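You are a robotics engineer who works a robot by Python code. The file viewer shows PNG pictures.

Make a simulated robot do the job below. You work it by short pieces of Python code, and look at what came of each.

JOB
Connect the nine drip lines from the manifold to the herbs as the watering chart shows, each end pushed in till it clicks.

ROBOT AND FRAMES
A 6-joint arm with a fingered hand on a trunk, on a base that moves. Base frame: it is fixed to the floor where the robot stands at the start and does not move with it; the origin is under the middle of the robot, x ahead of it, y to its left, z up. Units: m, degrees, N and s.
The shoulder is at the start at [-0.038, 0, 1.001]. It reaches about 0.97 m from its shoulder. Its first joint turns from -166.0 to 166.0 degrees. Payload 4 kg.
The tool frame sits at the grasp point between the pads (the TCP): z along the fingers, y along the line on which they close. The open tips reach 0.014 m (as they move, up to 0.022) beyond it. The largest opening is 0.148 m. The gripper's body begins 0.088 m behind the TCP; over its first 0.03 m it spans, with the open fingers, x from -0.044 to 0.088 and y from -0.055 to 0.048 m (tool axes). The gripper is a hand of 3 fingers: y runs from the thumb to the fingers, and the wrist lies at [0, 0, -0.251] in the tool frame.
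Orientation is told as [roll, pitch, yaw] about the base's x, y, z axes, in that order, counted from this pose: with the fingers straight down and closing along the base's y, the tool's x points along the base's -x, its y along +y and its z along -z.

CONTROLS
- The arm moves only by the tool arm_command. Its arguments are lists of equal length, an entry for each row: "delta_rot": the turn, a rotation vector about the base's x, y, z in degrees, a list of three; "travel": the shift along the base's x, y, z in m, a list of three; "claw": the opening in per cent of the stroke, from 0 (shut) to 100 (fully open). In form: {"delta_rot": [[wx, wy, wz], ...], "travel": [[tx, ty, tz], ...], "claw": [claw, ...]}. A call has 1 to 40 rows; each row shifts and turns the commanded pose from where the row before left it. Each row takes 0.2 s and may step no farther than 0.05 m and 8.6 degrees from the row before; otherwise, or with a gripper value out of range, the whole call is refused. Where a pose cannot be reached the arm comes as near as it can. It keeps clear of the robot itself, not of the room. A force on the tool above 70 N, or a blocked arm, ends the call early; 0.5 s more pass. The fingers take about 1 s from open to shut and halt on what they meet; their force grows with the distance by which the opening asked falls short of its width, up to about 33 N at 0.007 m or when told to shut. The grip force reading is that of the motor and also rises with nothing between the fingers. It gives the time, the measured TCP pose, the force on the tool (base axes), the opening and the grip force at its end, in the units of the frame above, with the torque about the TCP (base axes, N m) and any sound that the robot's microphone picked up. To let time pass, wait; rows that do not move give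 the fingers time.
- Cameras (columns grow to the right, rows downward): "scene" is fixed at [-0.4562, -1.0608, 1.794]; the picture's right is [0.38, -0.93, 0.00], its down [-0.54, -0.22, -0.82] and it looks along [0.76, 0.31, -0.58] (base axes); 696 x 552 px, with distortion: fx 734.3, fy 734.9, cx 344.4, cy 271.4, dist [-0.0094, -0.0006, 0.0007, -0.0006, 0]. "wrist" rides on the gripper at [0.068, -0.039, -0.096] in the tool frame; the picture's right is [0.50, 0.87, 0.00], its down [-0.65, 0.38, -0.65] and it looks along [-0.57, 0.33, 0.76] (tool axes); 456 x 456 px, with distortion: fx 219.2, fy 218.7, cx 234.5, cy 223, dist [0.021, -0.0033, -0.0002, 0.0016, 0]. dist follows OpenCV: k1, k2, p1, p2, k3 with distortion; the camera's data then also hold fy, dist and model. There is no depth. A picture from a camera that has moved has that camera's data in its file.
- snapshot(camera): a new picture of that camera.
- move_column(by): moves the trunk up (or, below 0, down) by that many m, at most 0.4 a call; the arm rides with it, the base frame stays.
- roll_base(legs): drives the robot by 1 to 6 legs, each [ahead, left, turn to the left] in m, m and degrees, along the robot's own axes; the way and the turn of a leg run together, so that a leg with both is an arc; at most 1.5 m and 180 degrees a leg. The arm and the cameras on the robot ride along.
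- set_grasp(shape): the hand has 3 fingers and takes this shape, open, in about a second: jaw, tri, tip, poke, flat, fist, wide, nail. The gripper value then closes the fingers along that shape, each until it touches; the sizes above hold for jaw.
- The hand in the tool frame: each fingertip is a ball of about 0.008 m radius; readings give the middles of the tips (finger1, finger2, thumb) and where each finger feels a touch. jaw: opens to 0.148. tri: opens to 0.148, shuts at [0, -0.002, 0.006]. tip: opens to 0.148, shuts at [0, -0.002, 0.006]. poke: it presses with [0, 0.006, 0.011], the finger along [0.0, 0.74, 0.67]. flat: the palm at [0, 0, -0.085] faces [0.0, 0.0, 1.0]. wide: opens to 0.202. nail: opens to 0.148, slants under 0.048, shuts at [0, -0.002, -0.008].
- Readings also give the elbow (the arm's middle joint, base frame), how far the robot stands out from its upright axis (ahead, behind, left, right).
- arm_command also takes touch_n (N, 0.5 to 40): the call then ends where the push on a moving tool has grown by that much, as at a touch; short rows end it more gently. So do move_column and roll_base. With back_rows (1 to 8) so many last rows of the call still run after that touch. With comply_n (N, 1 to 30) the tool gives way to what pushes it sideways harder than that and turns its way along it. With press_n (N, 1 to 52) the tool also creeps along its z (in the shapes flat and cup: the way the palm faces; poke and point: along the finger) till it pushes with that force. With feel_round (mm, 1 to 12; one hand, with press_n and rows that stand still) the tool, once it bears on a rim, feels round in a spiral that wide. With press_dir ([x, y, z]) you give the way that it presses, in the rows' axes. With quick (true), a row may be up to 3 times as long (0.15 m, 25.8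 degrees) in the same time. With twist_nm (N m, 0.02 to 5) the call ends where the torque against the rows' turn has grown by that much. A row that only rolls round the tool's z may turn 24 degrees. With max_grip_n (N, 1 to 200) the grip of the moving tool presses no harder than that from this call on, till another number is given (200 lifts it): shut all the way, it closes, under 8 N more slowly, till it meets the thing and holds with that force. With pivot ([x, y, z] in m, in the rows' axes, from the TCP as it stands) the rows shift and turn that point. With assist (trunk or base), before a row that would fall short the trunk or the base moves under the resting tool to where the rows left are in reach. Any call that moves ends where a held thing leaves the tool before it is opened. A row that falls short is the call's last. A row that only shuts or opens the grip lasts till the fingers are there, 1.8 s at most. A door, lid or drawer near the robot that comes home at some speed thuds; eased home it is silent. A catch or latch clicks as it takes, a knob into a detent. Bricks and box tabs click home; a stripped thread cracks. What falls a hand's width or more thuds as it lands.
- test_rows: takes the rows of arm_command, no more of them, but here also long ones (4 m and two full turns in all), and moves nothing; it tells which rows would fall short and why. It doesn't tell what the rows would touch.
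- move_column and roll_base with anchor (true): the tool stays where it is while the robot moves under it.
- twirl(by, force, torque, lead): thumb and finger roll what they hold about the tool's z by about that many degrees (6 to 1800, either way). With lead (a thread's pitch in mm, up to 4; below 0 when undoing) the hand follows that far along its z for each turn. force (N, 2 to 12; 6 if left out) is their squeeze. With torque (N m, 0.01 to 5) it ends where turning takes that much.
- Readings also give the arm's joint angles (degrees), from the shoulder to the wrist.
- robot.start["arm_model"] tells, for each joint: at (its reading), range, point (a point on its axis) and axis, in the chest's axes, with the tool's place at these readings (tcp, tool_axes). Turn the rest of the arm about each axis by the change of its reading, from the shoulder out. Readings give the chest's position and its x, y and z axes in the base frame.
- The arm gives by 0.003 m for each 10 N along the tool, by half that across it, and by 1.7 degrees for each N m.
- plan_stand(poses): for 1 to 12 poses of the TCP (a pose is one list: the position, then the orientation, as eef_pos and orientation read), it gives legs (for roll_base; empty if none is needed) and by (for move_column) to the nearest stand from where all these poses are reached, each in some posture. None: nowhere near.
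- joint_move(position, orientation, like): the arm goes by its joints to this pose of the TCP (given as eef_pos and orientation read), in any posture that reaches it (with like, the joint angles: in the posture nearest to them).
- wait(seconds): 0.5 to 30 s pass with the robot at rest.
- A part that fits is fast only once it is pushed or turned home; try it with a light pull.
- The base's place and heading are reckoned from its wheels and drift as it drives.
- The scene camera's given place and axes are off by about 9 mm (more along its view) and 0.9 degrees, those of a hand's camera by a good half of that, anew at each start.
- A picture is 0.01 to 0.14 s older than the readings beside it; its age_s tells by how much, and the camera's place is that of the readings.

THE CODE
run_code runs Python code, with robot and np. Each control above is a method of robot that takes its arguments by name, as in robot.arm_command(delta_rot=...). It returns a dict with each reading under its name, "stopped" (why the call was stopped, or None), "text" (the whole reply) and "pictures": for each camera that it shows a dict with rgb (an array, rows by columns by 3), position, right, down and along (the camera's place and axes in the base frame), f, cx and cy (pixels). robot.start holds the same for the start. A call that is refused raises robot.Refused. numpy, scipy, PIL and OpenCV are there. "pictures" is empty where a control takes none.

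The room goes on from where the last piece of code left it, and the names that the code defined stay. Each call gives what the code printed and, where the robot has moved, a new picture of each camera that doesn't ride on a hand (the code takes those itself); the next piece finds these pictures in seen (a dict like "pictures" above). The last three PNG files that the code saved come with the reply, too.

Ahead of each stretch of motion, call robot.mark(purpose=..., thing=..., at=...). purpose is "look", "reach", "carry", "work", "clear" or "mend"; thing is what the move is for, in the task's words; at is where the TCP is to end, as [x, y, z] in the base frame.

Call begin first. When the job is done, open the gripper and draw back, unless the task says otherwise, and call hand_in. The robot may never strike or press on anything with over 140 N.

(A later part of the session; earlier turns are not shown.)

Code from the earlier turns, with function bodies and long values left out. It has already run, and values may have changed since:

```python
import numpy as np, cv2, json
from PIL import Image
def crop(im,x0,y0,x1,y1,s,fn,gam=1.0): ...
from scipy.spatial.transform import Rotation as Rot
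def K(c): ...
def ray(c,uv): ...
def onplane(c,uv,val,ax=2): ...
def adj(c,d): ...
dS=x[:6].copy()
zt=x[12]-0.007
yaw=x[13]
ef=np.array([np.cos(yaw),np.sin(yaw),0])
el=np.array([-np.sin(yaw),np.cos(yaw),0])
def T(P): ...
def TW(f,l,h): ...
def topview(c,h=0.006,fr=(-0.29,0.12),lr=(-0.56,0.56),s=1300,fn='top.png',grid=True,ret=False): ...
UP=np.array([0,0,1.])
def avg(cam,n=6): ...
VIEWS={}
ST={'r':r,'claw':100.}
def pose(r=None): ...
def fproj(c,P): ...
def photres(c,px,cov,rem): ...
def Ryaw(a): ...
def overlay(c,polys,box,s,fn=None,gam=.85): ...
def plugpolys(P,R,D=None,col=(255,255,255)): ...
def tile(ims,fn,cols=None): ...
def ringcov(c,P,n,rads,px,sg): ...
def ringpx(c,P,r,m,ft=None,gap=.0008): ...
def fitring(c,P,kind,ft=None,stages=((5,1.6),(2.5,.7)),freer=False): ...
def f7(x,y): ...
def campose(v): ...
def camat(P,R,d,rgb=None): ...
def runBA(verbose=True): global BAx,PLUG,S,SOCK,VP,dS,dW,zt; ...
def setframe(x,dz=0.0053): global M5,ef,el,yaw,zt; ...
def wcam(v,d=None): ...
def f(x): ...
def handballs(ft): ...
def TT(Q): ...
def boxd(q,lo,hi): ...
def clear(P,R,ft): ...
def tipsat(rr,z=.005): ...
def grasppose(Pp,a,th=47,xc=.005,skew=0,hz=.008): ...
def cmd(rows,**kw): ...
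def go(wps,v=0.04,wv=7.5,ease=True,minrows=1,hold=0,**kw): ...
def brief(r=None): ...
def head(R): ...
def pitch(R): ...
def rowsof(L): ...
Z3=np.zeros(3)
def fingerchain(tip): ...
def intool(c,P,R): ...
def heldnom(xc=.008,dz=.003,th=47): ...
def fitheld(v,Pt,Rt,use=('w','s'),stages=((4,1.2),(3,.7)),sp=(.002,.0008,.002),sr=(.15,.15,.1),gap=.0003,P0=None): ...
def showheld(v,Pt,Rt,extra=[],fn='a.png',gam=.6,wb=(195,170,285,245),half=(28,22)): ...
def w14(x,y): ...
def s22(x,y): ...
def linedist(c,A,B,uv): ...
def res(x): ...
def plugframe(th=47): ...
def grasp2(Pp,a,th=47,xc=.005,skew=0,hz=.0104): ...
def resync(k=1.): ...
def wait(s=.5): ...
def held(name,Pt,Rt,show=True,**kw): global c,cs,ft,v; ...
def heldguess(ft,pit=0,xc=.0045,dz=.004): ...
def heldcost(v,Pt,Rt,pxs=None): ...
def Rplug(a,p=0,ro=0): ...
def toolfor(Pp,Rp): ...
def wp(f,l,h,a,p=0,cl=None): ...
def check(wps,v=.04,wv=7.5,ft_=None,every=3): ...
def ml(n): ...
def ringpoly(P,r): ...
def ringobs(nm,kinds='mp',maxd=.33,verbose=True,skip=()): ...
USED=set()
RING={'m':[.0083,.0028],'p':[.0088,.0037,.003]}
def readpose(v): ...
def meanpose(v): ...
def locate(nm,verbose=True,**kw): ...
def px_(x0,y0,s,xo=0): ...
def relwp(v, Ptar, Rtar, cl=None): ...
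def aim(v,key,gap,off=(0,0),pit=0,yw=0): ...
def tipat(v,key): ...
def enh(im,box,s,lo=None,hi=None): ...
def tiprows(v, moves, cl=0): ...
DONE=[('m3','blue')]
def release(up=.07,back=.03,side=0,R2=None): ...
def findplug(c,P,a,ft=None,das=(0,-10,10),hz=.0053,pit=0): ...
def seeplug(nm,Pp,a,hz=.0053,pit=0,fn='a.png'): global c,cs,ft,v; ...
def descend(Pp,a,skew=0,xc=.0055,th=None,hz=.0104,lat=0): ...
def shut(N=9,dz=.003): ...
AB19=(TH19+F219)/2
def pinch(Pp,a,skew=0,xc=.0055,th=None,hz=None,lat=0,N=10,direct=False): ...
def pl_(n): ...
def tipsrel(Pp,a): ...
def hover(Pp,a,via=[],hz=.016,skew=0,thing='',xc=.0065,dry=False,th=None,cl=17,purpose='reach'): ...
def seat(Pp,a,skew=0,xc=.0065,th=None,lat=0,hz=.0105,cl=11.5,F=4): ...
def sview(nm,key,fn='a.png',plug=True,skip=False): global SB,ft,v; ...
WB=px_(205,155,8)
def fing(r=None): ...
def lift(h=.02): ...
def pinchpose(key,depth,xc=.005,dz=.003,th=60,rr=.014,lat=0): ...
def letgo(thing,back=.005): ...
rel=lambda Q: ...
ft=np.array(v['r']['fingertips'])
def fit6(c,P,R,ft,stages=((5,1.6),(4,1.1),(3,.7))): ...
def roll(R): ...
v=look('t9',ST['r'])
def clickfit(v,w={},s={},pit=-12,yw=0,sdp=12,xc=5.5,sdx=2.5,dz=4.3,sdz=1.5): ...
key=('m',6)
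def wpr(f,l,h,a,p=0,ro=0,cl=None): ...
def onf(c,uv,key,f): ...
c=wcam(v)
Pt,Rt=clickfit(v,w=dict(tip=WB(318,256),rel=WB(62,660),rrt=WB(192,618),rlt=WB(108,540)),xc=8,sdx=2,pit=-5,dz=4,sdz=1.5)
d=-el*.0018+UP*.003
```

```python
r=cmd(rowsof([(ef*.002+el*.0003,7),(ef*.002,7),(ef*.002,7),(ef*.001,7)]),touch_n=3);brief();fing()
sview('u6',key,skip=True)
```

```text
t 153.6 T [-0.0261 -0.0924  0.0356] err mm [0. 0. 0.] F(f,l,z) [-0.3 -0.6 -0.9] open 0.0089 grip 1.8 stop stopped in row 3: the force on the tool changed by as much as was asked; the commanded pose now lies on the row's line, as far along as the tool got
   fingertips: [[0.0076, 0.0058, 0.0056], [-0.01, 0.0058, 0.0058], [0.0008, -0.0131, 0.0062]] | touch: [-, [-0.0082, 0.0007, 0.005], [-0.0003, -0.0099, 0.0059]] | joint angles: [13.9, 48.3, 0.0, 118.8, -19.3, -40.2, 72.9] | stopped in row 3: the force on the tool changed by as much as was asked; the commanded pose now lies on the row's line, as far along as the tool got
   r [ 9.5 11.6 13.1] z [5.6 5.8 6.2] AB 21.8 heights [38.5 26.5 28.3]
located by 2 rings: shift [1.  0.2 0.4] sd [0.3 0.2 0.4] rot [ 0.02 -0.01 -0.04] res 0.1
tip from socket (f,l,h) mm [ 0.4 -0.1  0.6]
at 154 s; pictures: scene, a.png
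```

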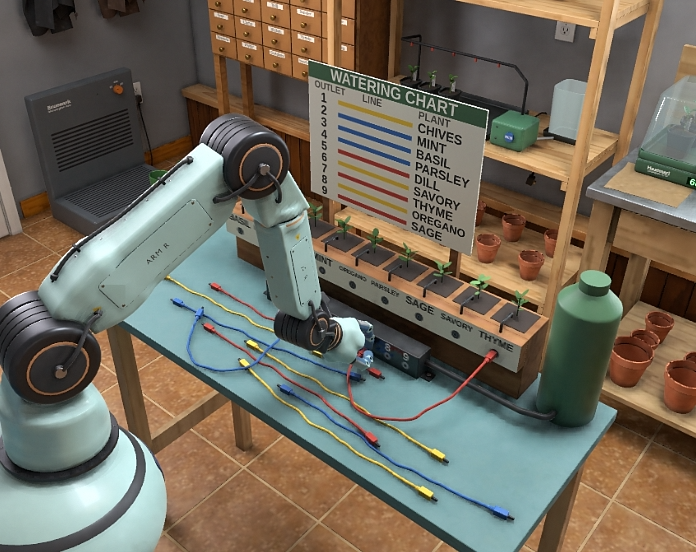

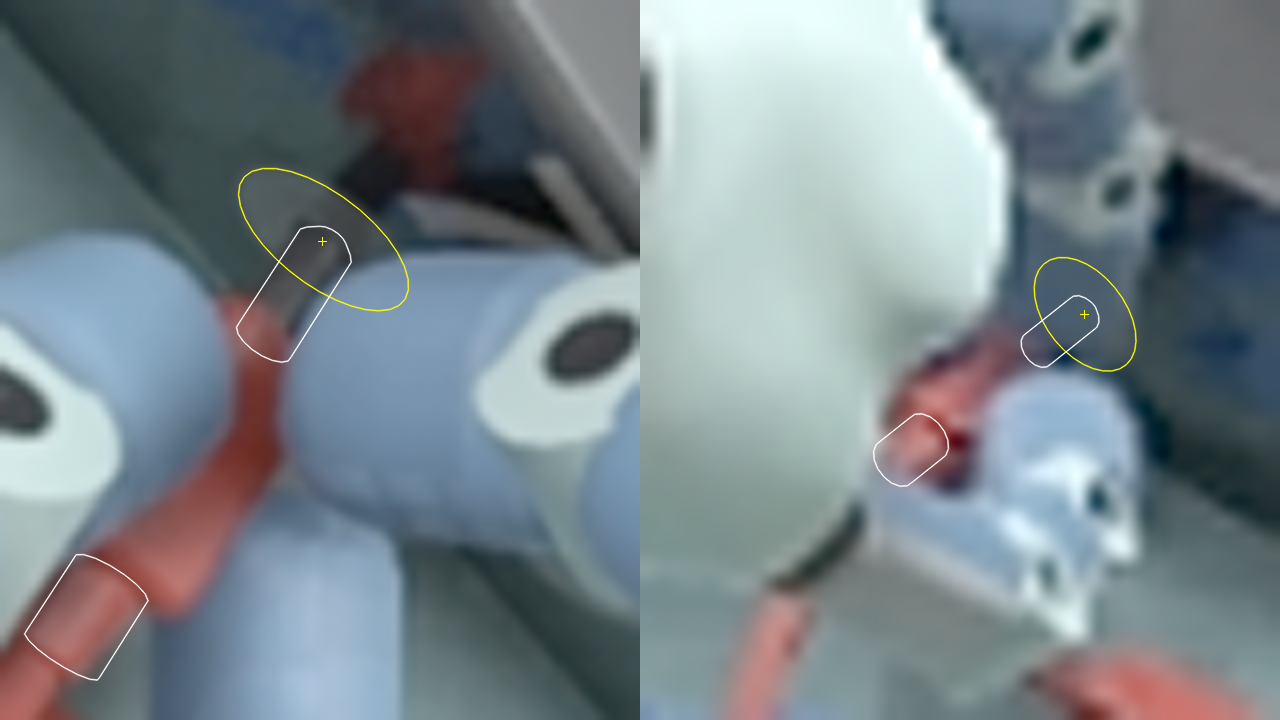

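```python
c=wcam(v)
def zo(v,key,box=(225,165,265,205),s=16,hi=130):
    c=wcam(v);a=enh(v['w']['rgb'],box,s,hi=hi)
    for Q,col in[(ringpoly(SOCK[key],RING[key[0]][0]),(255,255,0)),(ringpoly(SOCK[key],.0026),(0,255,255))]:
        u=(fproj(c,np.array(Q))-box[:2]+.5)*s-.5
        for p in u[::2]: cv2.circle(a,(int(p[0]),int(p[1])),1,col,-1)
    return a
tile([zo(VIEWS['u5'],key),zo(v,key)],'b.png');print(RING)
```

```text
{'m': [0.0083, 0.0028], 'p': [0.0088, 0.0037, 0.003]}
at 154 s; pictures: b.png
```

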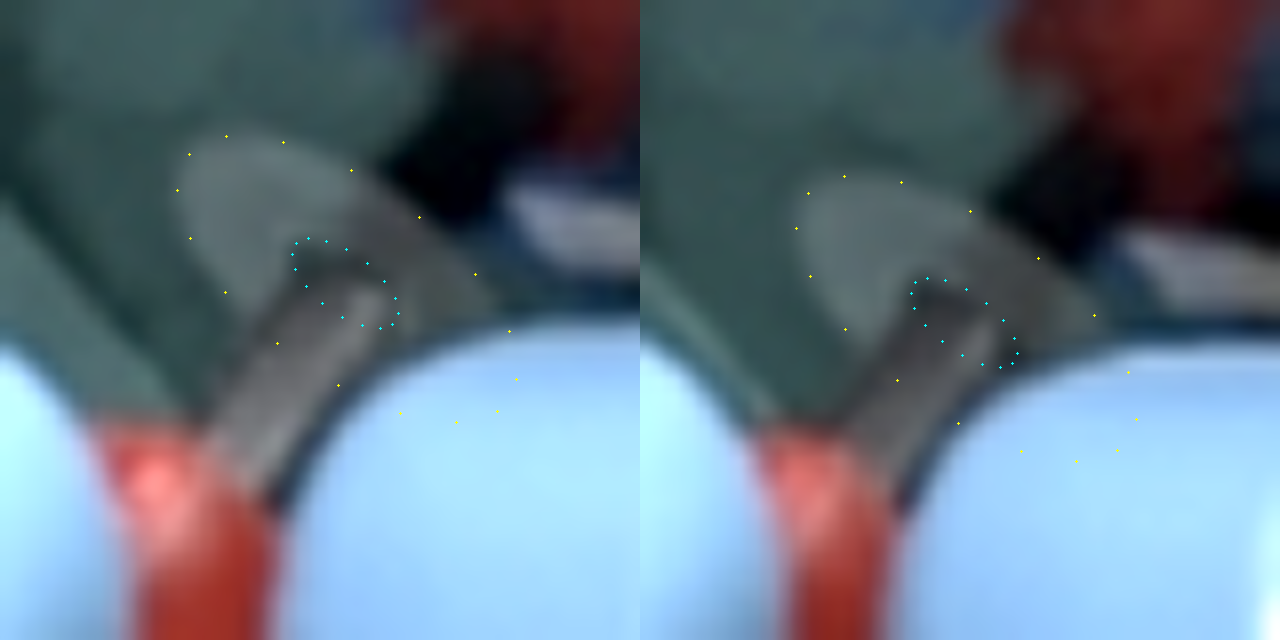

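```python
r=cmd(rowsof([(ef*.002-UP*.0005,5),(ef*.002-UP*.0005,5),(ef*.0015,5),(Z3,5)]),touch_n=7);brief();fing()
sview('u7',key,skip=True)
tile([zo(VIEWS['u6'],key),zo(v,key)],'b.png')
```

```text
t 154.8 T [-0.022  -0.0922  0.0342] err mm [-1.2  0.6 -0.4] F(f,l,z) [-3.3  0.4  1.3] open 0.009 grip 6.9 stop None
   fingertips: [[0.0037, 0.0029, 0.0026], [-0.0093, 0.0052, 0.0047], [-0.0004, -0.0112, 0.0043]] | touch: [[0.0022, 0.0022, 0.0109], [-0.0072, 0.0006, 0.0048], [-0.0009, -0.0091, 0.005]] | joint angles: [13.8, 48.5, 0.0, 117.9, -19.4, -39.6, 73.2]
   r [ 4.7 10.7 11.2] z [2.6 4.7 4.3] AB 18.7 heights [35.7 26.2 27.9]
located by 2 rings: shift [ 0.4 -0.6  0.3] sd [0.3 0.1 0.4] rot [-0.   -0.   -0.01] res 0.0
tip from socket (f,l,h) mm [ 4.  -0.4 -0.1]
at 155 s; pictures: scene, a.png, b.png
```

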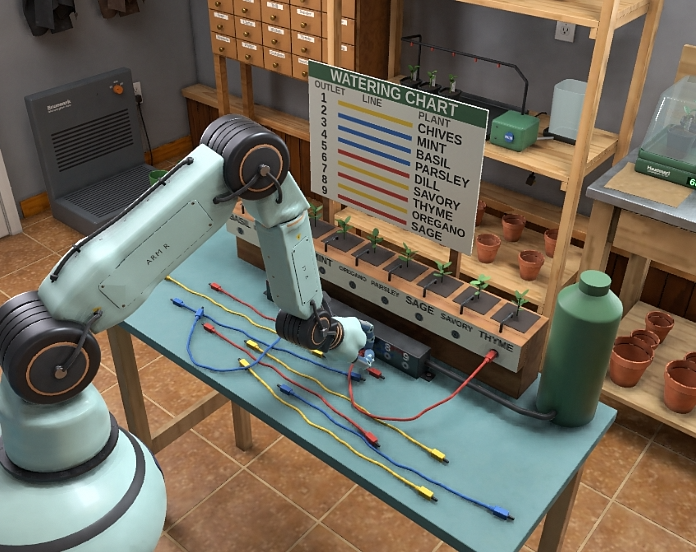

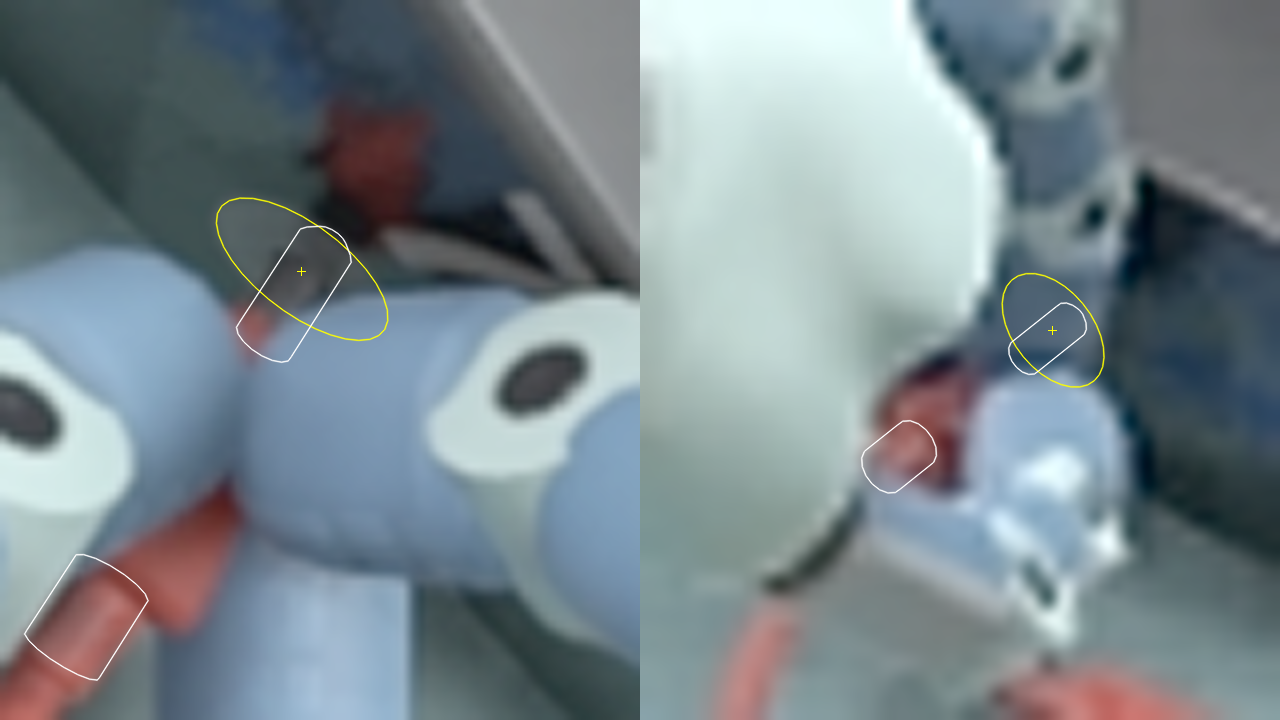

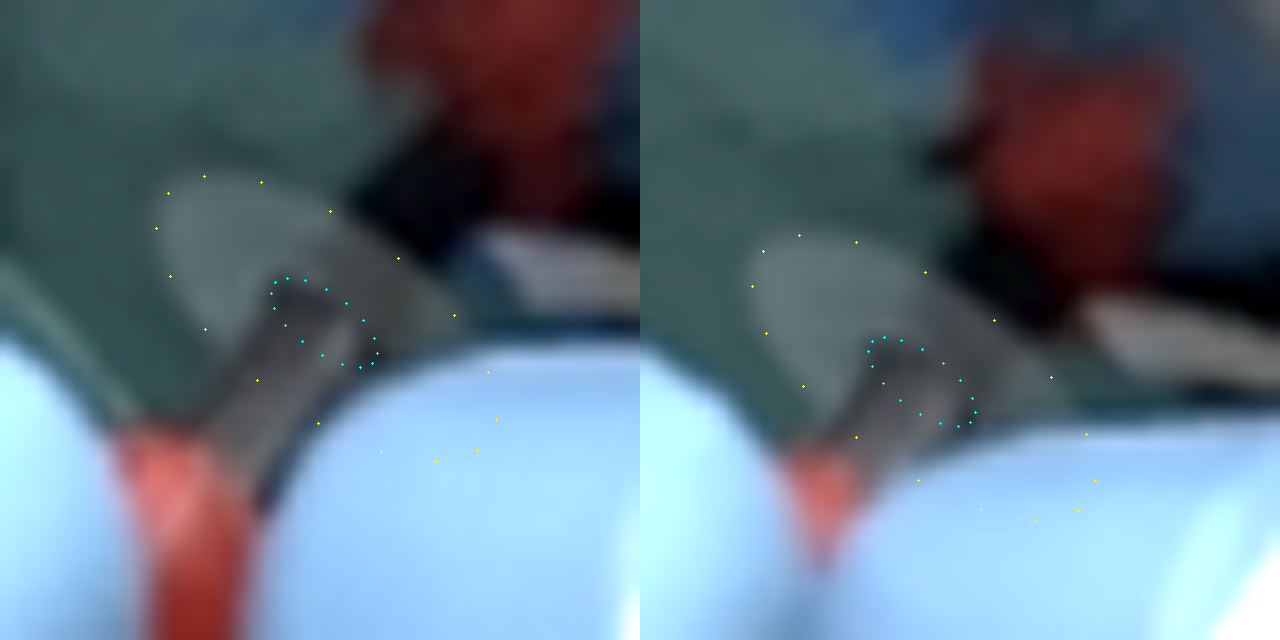

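```python
r=cmd(rowsof([(ef*.002-UP*.0003,5),(ef*.0015-UP*.0003,5)]),touch_n=7);brief();fing()
sview('u8',key,skip=True)
tile([zo(VIEWS['u7'],key),zo(v,key)],'b.png')
```

```text
t 155.7 T [-0.0181 -0.091   0.034 ] err mm [-0.5  1.6 -0. ] F(f,l,z) [-6.9 -0.5  3.4] open 0.009 grip 6.9 stop None
   fingertips: [[0.0037, 0.004, 0.0025], [-0.0103, 0.0055, 0.0051], [-0.0004, -0.0112, 0.0043]] | touch: [[0.0018, 0.0013, 0.0109], [-0.0066, 0.0011, 0.0047], [-0.0017, -0.0091, 0.0054]] | joint angles: [13.7, 48.7, 0.0, 117.4, -19.4, -39.1, 73.3]
   r [ 5.2 11.7 11.2] z [2.5 5.1 4.3] AB 19.4 heights [35.9 25.1 27.7]
located by 2 rings: shift [-0.6 -0.5  0.7] sd [0.3 0.1 0.4] rot [ 0.02 -0.01 -0.01] res 0.2
tip from socket (f,l,h) mm [ 6.7 -0.  -0.3]
at 156 s; pictures: scene, a.png, b.png
```

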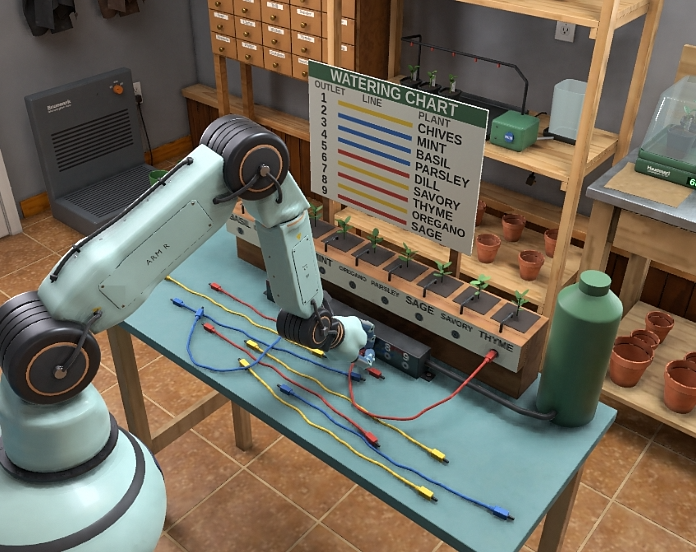

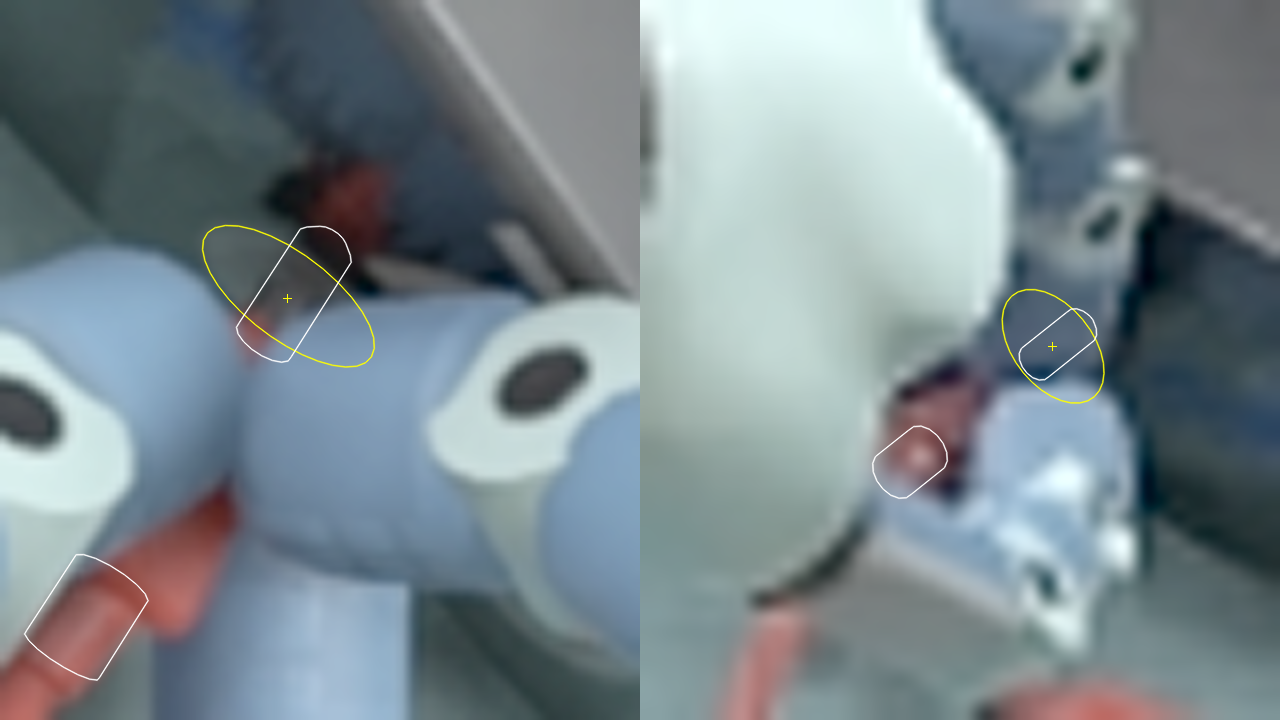

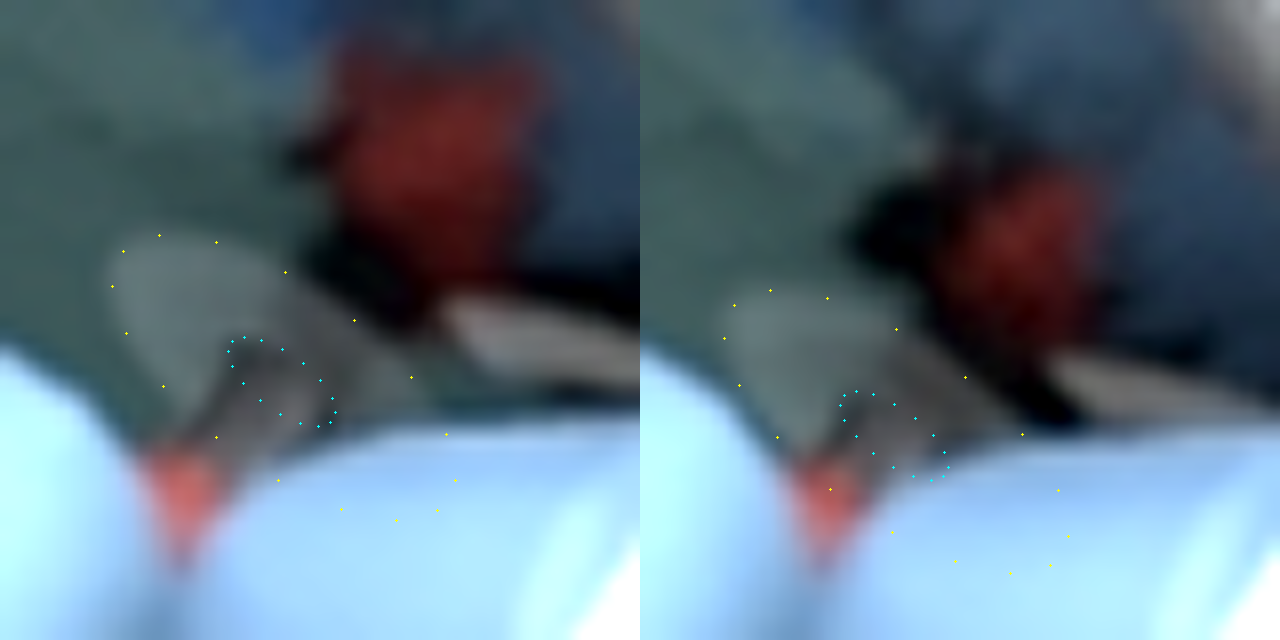

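```python
def regrip(key,depth,dz=.002,xc=.005,th=60):
    w=relwp(v,*pinchpose(key,depth,xc=xc,dz=dz,th=th));Pc,Rc_=ST['cmd']
    d=w[0]-Pc;wr=Rot.from_matrix(w[1]@Rc_.T).as_rotvec(degrees=True);print('move',(np.c_[ef,el,UP].T@d*1e3).round(1),wr.round(1))
    n=max(2,int(np.ceil(np.linalg.norm(wr)/6)))
    r=cmd(rowsof([(-ef*.0015,14.5)]+[((d+ef*.0015)/n,14.5,wr/n)]*n));brief();fing();return r
r=regrip(key,.0055)
sview('u9',key,plug=False,skip=True)
P,R=meanpose(v);print('tips rel socket',((TT(P+ft@R.T)-T(SOCK[key]))*1e3).round(1))
```

```text
move [-6.6  2.5 -2.6] [ -8.7 -11.1   2.9]
t 156.9 T [-0.0224 -0.0896  0.0311] err mm [ 1.4 -0.1 -0.3] F(f,l,z) [-0.1  0.7  0.5] open 0.0233 grip 0.0 stop None
   fingertips: [[0.0158, 0.0092, 0.0054], [-0.0153, 0.0091, 0.0057], [0.0007, -0.0188, 0.0056]] | joint angles: [14.1, 55.2, 0.0, 120.5, -15.5, -61.4, 62.1]
   r [18.3 17.8 18.8] z [5.4 5.7 5.6] AB 32.2 heights [44.2 20.5 20.9]
located by 6 rings: shift [-0.1 -0.2  0.9] sd [0.1 0.1 0.2] rot [-0.03 -0.12 -0.11] res 0.8
tip from socket (f,l,h) mm [5.  2.9 2.1]
tips rel socket [[ -8.9  -0.4  23.1]
 [-22.1 -15.6  -0.6]
 [-22.3  16.6  -0.2]]
at 157 s; pictures: scene, a.png
```

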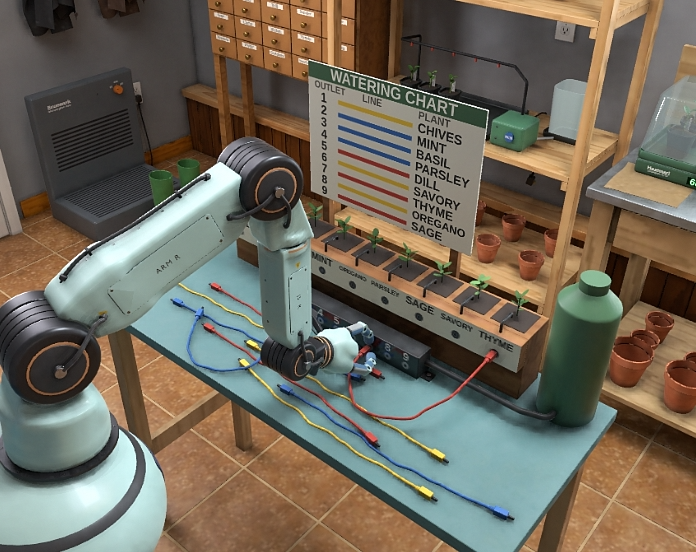

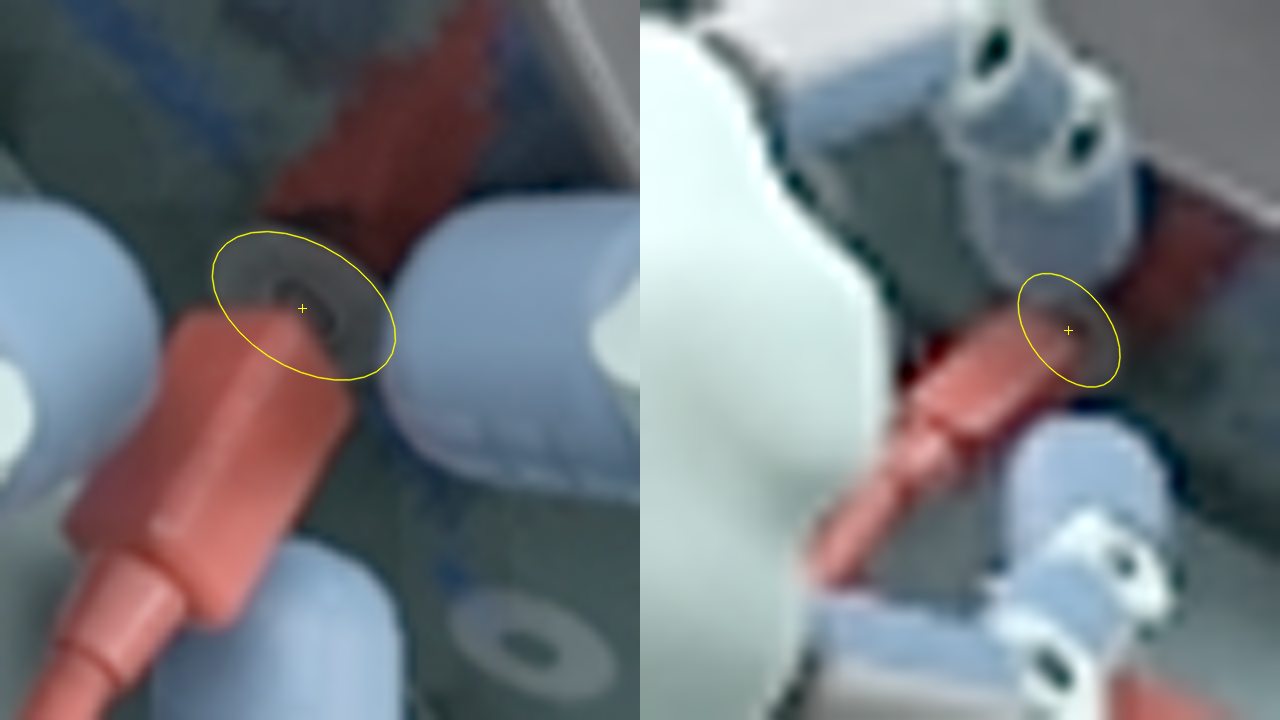

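```python
r=cmd(rowsof([(-ef*.0025,12),(Z3,9),(Z3,5.5),(Z3,5.5)]),max_grip_n=18);brief();fing()
r=cmd(rowsof([(ef*.003,5.5)]*4),touch_n=15);brief();fing()
sview('u10',key,plug=False,skip=True)
P,R=meanpose(v);print('tips rel socket',((TT(P+ft@R.T)-T(SOCK[key]))*1e3).round(1))
```

```text
t 158.0 T [-0.0243 -0.0898  0.032 ] err mm [ 1.8 -0.5  0.6] F(f,l,z) [ 0.2 -0.4  1.3] open 0.0178 grip 13.1 stop None
   fingertips: [[0.0054, 0.0031, 0.0006], [-0.0087, 0.0062, 0.0042], [-0.0003, -0.013, 0.0034]] | touch: [[0.0008, 0.0027, 0.0083], [-0.0072, 0.0019, 0.0034], [-0.0022, -0.0089, 0.0036]] | joint angles: [14.3, 55.2, 0.0, 120.9, -15.7, -61.8, 62.0]
   r [ 6.2 10.7 13. ] z [0.6 4.2 3.4] AB 21.0 heights [37.1 25.9 24.6]
t 159.2 T [-0.0188 -0.0907  0.0313] err mm [-4.6  0.6 -0.1] F(f,l,z) [-10.4  -0.5   5.4] open 0.019 grip 17.9 stop None
   fingertips: [[0.0042, 0.002, -0.0003], [-0.0099, 0.0059, 0.0035], [-0.0003, -0.013, 0.0034]] | touch: [[0.0014, 0.0002, 0.0074], [-0.0078, 0.0017, 0.003], [-0.0018, -0.0091, 0.0037]] | joint angles: [14.0, 55.3, 0.0, 119.5, -15.6, -60.4, 62.4] | heard: snap
   r [ 4.6 11.5 13. ] z [-0.3  3.5  3.4] AB 21.2 heights [35.5 24.6 23.9]
located by 6 rings: shift [-0.3 -0.3 -0.1] sd [0.1 0.1 0.1] rot [-0.01 -0.06 -0.06] res 0.8
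tip from socket (f,l,h) mm [9.5 2.7 2.4]
tips rel socket [[-16.1  -0.1  14.5]
 [-18.  -10.4   3.5]
 [-18.7  10.8   2.9]]
at 159 s; pictures: scene, a.png
```

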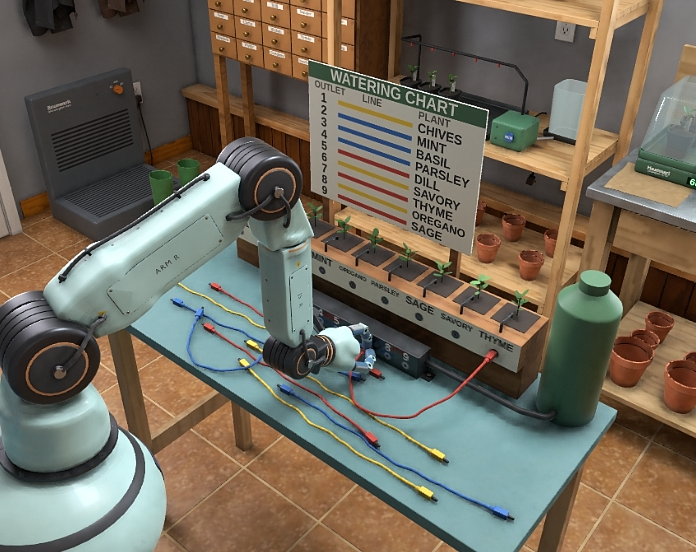

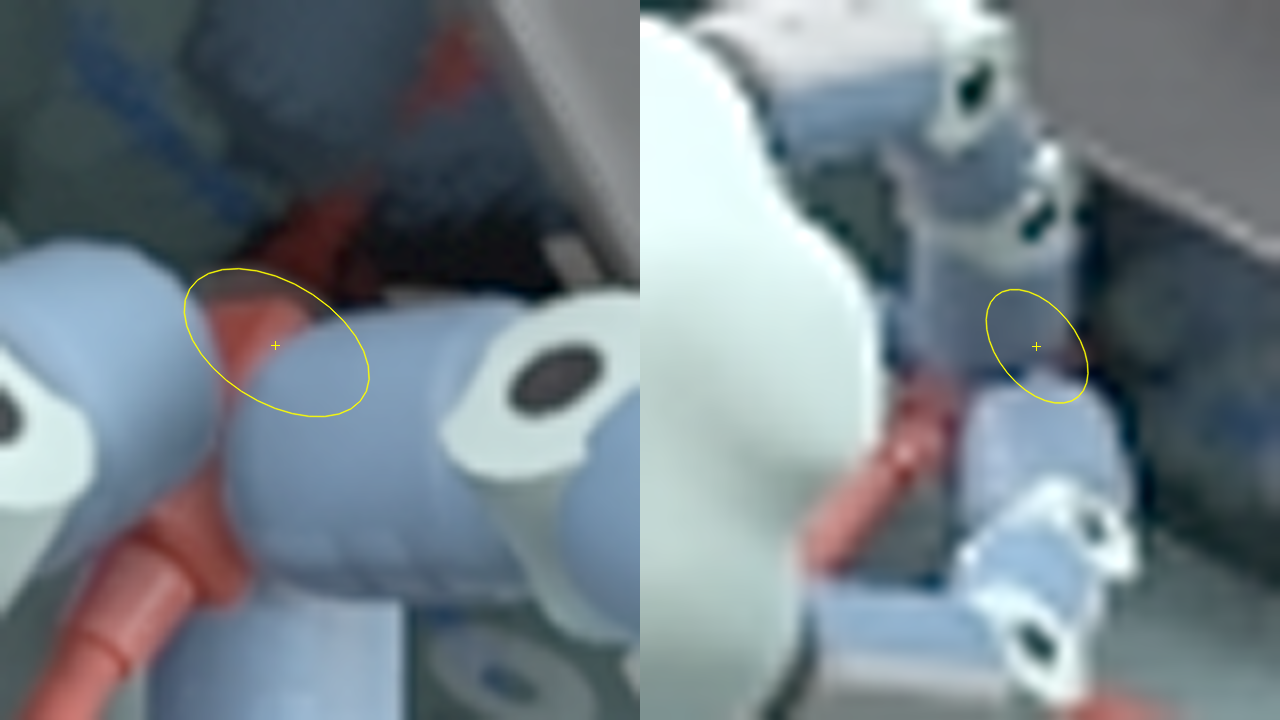

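```python
USED.add(key);DONE.append('outlet 7 red (line 7 complete)')
cs=adj(v['s'],dS);topview(cs,fn='top.png')
crop(v['s']['rgb'],150,250,560,540,3,'s.png')
Image.fromarray(cv2.resize(v['w']['rgb'],None,fx=2,fy=2,interpolation=cv2.INTER_CUBIC)).save('w.png')
```

```text
at 159 s; pictures: top.png, s.png, w.png
```

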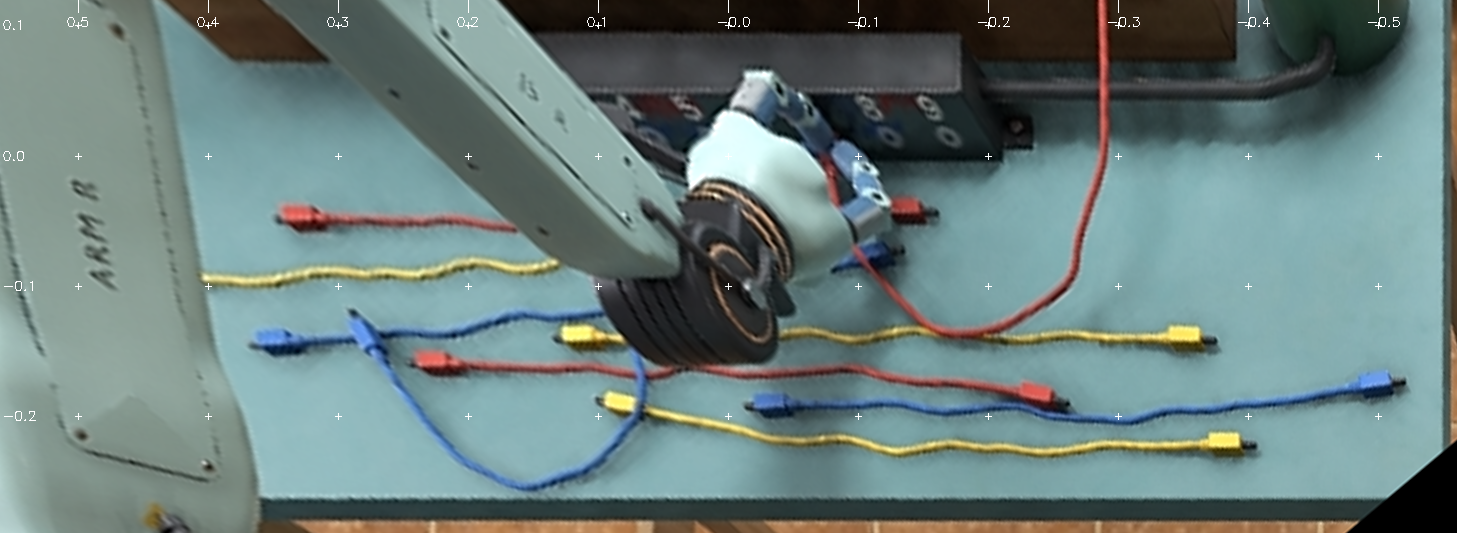

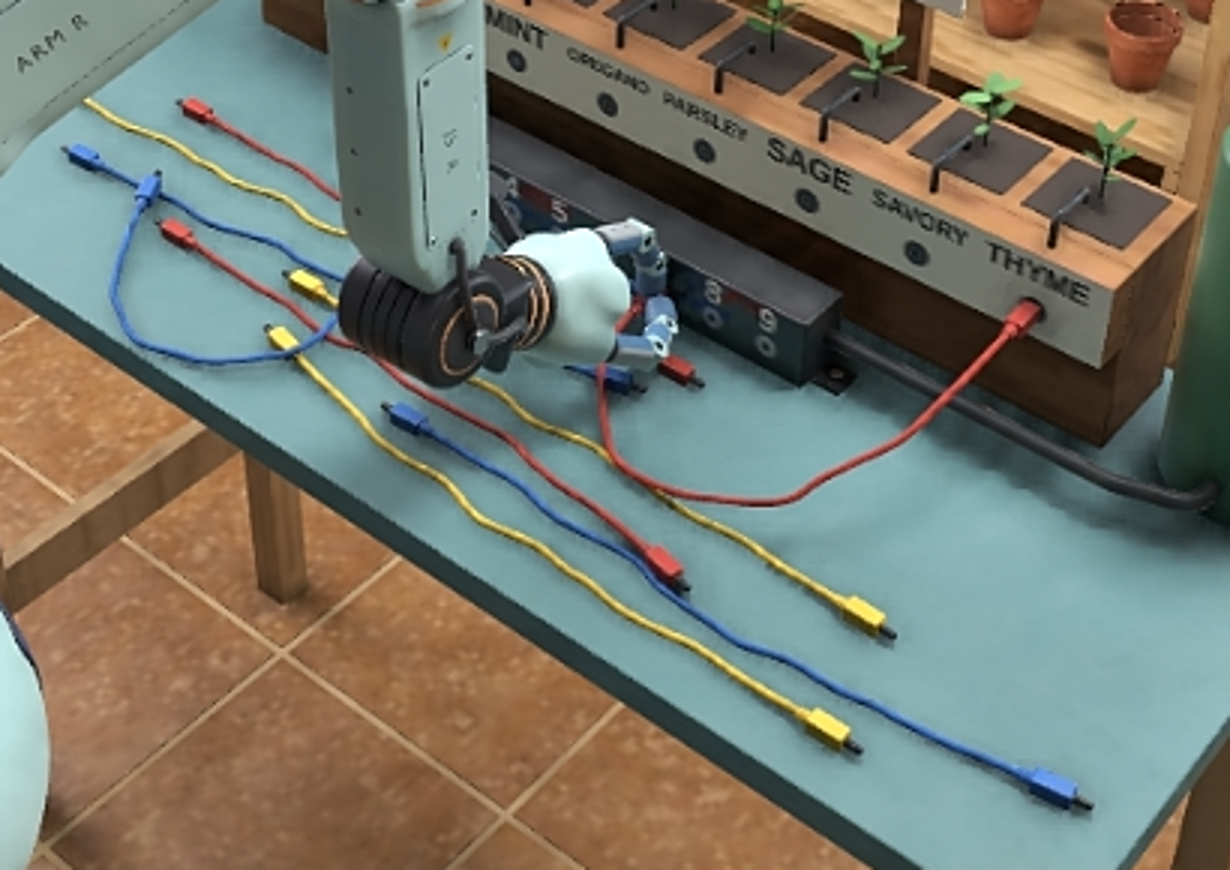

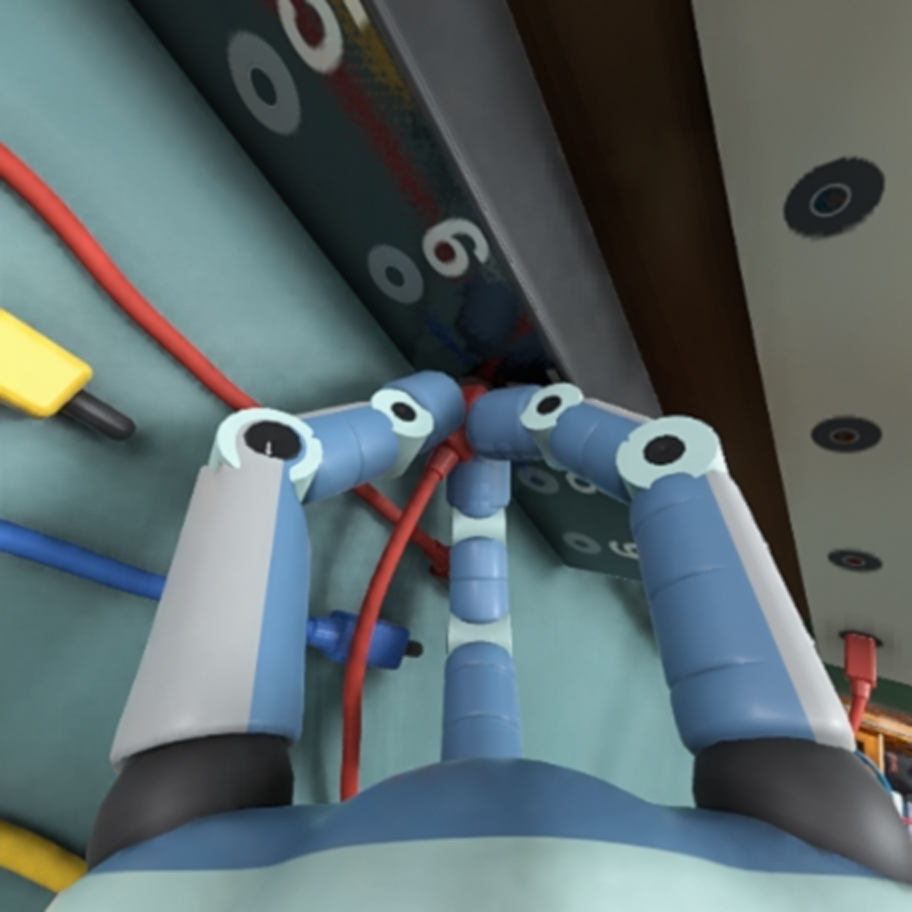

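```python
def sceneplug(f,l,a,hz=.0053,cs_=None,fn='a.png'):
    cs_=cs_ or adj(avg('scene',6),dS)
    P2,a2,e=findplug(cs_,TW(f,l,hz),a,None,hz=hz);print('plug',T(P2),'head %.1f e %.1f'%(a2,e))
    u=fproj(cs_,P2)[0].astype(int);overlay(cs_,plugpolys(P2,Rplug(a2)),(u[0]-40,u[1]-30,u[0]+40,u[1]+30),10,fn);return P2,a2
Pp,a=sceneplug(-.143,-.35,-90)
print('scene cam',T(cs['position']))
# shape of the THYME strand: scene rays against the view of the hand camera
pts3=[(1000,345),(950,392),(900,440),(850,468),(800,495),(750,501),(700,497),(660,487),(620,467),(603,420),(601,370)]
B3_=px_(150,250,3)
for p in pts3: print([T(onplane(cs,B3_(*p),zt+h))[:2].round(3).tolist() for h in(.005,.02,.04,.06,.08,.1)])
```

```text
plug [-0.1404 -0.3527  0.0053] head -95.2 e 11.6
scene cam [-0.9301 -0.788   0.9904]
[[0.119, -0.289], [0.103, -0.297], [0.082, -0.307], [0.061, -0.317], [0.039, -0.327], [0.018, -0.337]]
[[0.058, -0.288], [0.042, -0.296], [0.022, -0.306], [0.002, -0.316], [-0.018, -0.326], [-0.038, -0.336]]
[[-0.002, -0.288], [-0.016, -0.295], [-0.035, -0.306], [-0.054, -0.316], [-0.072, -0.326], [-0.091, -0.336]]
[[-0.043, -0.278], [-0.057, -0.285], [-0.075, -0.296], [-0.093, -0.306], [-0.111, -0.316], [-0.129, -0.327]]
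[[-0.083, -0.267], [-0.096, -0.275], [-0.113, -0.286], [-0.13, -0.296], [-0.148, -0.307], [-0.165, -0.317]]
[[-0.107, -0.246], [-0.12, -0.255], [-0.137, -0.266], [-0.153, -0.277], [-0.17, -0.288], [-0.187, -0.299]]
[[-0.125, -0.221], [-0.137, -0.229], [-0.153, -0.241], [-0.17, -0.252], [-0.186, -0.264], [-0.202, -0.275]]
[[-0.134, -0.196], [-0.146, -0.205], [-0.162, -0.217], [-0.178, -0.229], [-0.195, -0.241], [-0.211, -0.253]]
[[-0.136, -0.166], [-0.148, -0.176], [-0.165, -0.188], [-0.181, -0.201], [-0.197, -0.214], [-0.213, -0.226]]
[[-0.11, -0.131], [-0.123, -0.141], [-0.139, -0.154], [-0.156, -0.168], [-0.173, -0.181], [-0.189, -0.194]]
[[-0.074, -0.1], [-0.087, -0.11], [-0.105, -0.124], [-0.122, -0.138], [-0.139, -0.152], [-0.157, -0.166]]
at 159 s; pictures: a.png
```

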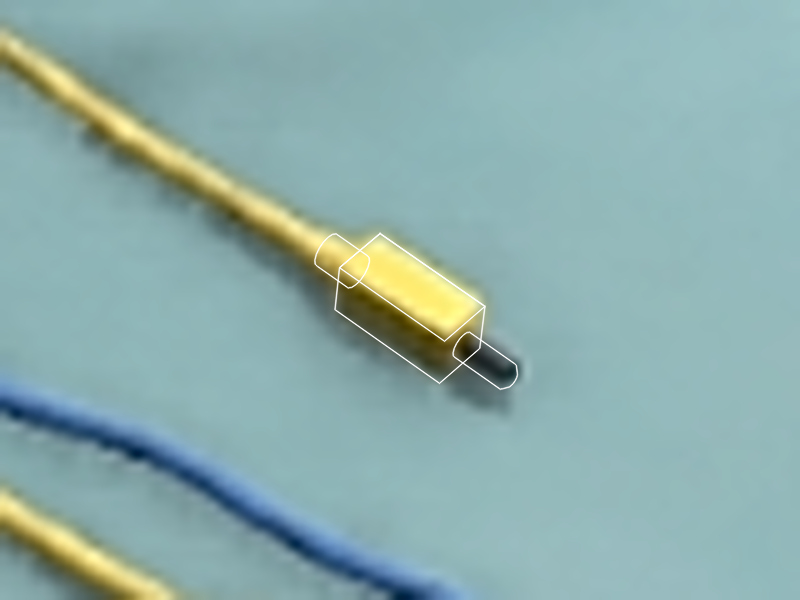

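```python
def hp(f,l,h,a,th=50,cl=17):
    # hand pose with the pinch point at (f,l,h), plug heading a, lean th
    R=Ryaw(yaw+np.radians(a))@plugframe(th).T;return (TW(f,l,h)-R@AB19,R,cl)
a=-91;Pp=TW(-.1405,-.3525,.0053)
via=[hp(-.035,-.09,.06,0,56),hp(-.10,-.20,.14,-45),hp(-.148,-.35,.11,-88)]
hover(Pp,a,via=via,dry=True,th=47)
```

```text
rows 17 min [ 11.  30.   0. 102. -17. -57.  29.] max [ 20.  53.   0. 133.  95. -38.  65.] step 11.0 ikerr 0.0000 {'man': (1.6, 'f12', 1), 'table': (15.1, 'f22', 17)}
at grasp {'table': (np.float64(0.3), 'f22')}
at 159 s; pictures: none, as the robot has not moved
```

```python
def letgo(thing):
    robot.mark(purpose='clear',thing=thing,at=list(ST['cmd'][0]-ef*.02+UP*.04))
    F=-np.array(ST['r']['ft_force'])@ef;P,R=pose(ST['r']);back=max(0,(ST['cmd'][0]-P)@ef)
    r=cmd(rowsof([(-ef*(back+.0003),ST['claw']),(Z3,14),(Z3,15),(-ef*.004,16)]));brief();return r
r=letgo('red THYME line at outlet 7')
hover(Pp,a,via=via,th=47,thing='right plug of a yellow line (line 6)')
Pp,a=seeplug('v1',Pp,a);q=tipsrel(Pp,a)
Image.fromarray(cv2.resize(v['w']['rgb'],None,fx=2,fy=2,interpolation=cv2.INTER_CUBIC)).save('w.png')
```

```text
t 160.3 T [-0.0226 -0.0891  0.0304] err mm [ 0.8  0.6 -1. ] F(f,l,z) [-0.3  0.2 -0.2] open 0.0222 grip 0.1 stop None
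   fingertips: [[0.0063, 0.0036, 0.0002], [-0.0118, 0.0071, 0.0045], [-0.0001, -0.0174, 0.0043]] | touch: [-, [-0.0077, 0.0005, 0.0047], -] | joint angles: [14.1, 55.4, 0.0, 120.3, -15.6, -61.3, 62.2]
rows 17 min [ 11.  30.   0. 102. -16. -58.  29.] max [ 20.  53.   0. 133.  95. -38.  65.] step 10.9 ikerr 0.0000 {'man': (6.0, 'f12', 1), 'table': (15.1, 'f22', 17)}
at grasp {'table': (np.float64(0.3), 'f22')}
t 164.1 T [-0.141  -0.3484  0.0339] err mm [ 0.1  0.7 -2. ] F(f,l,z) [-0.  -0.5 -0.1] open 0.0259 grip 0.1 stop None
   fingertips: [[0.0179, 0.0104, 0.0048], [-0.0175, 0.0099, 0.0064], [0.0, -0.0203, 0.0058]] | joint angles: [19.7, 53.0, 0.0, 101.7, 90.6, -41.6, 33.4]
plug [-0.1415 -0.3521  0.0053] head -90.6 e 9.6 shift [-1.   0.4  0. ]
tips rel plug [[14.7, -0.3, 40.7], [-5.4, -17.1, 16.7], [-5.6, 17.8, 17.7]]
at 164 s; pictures: scene, a.png, w.png
```

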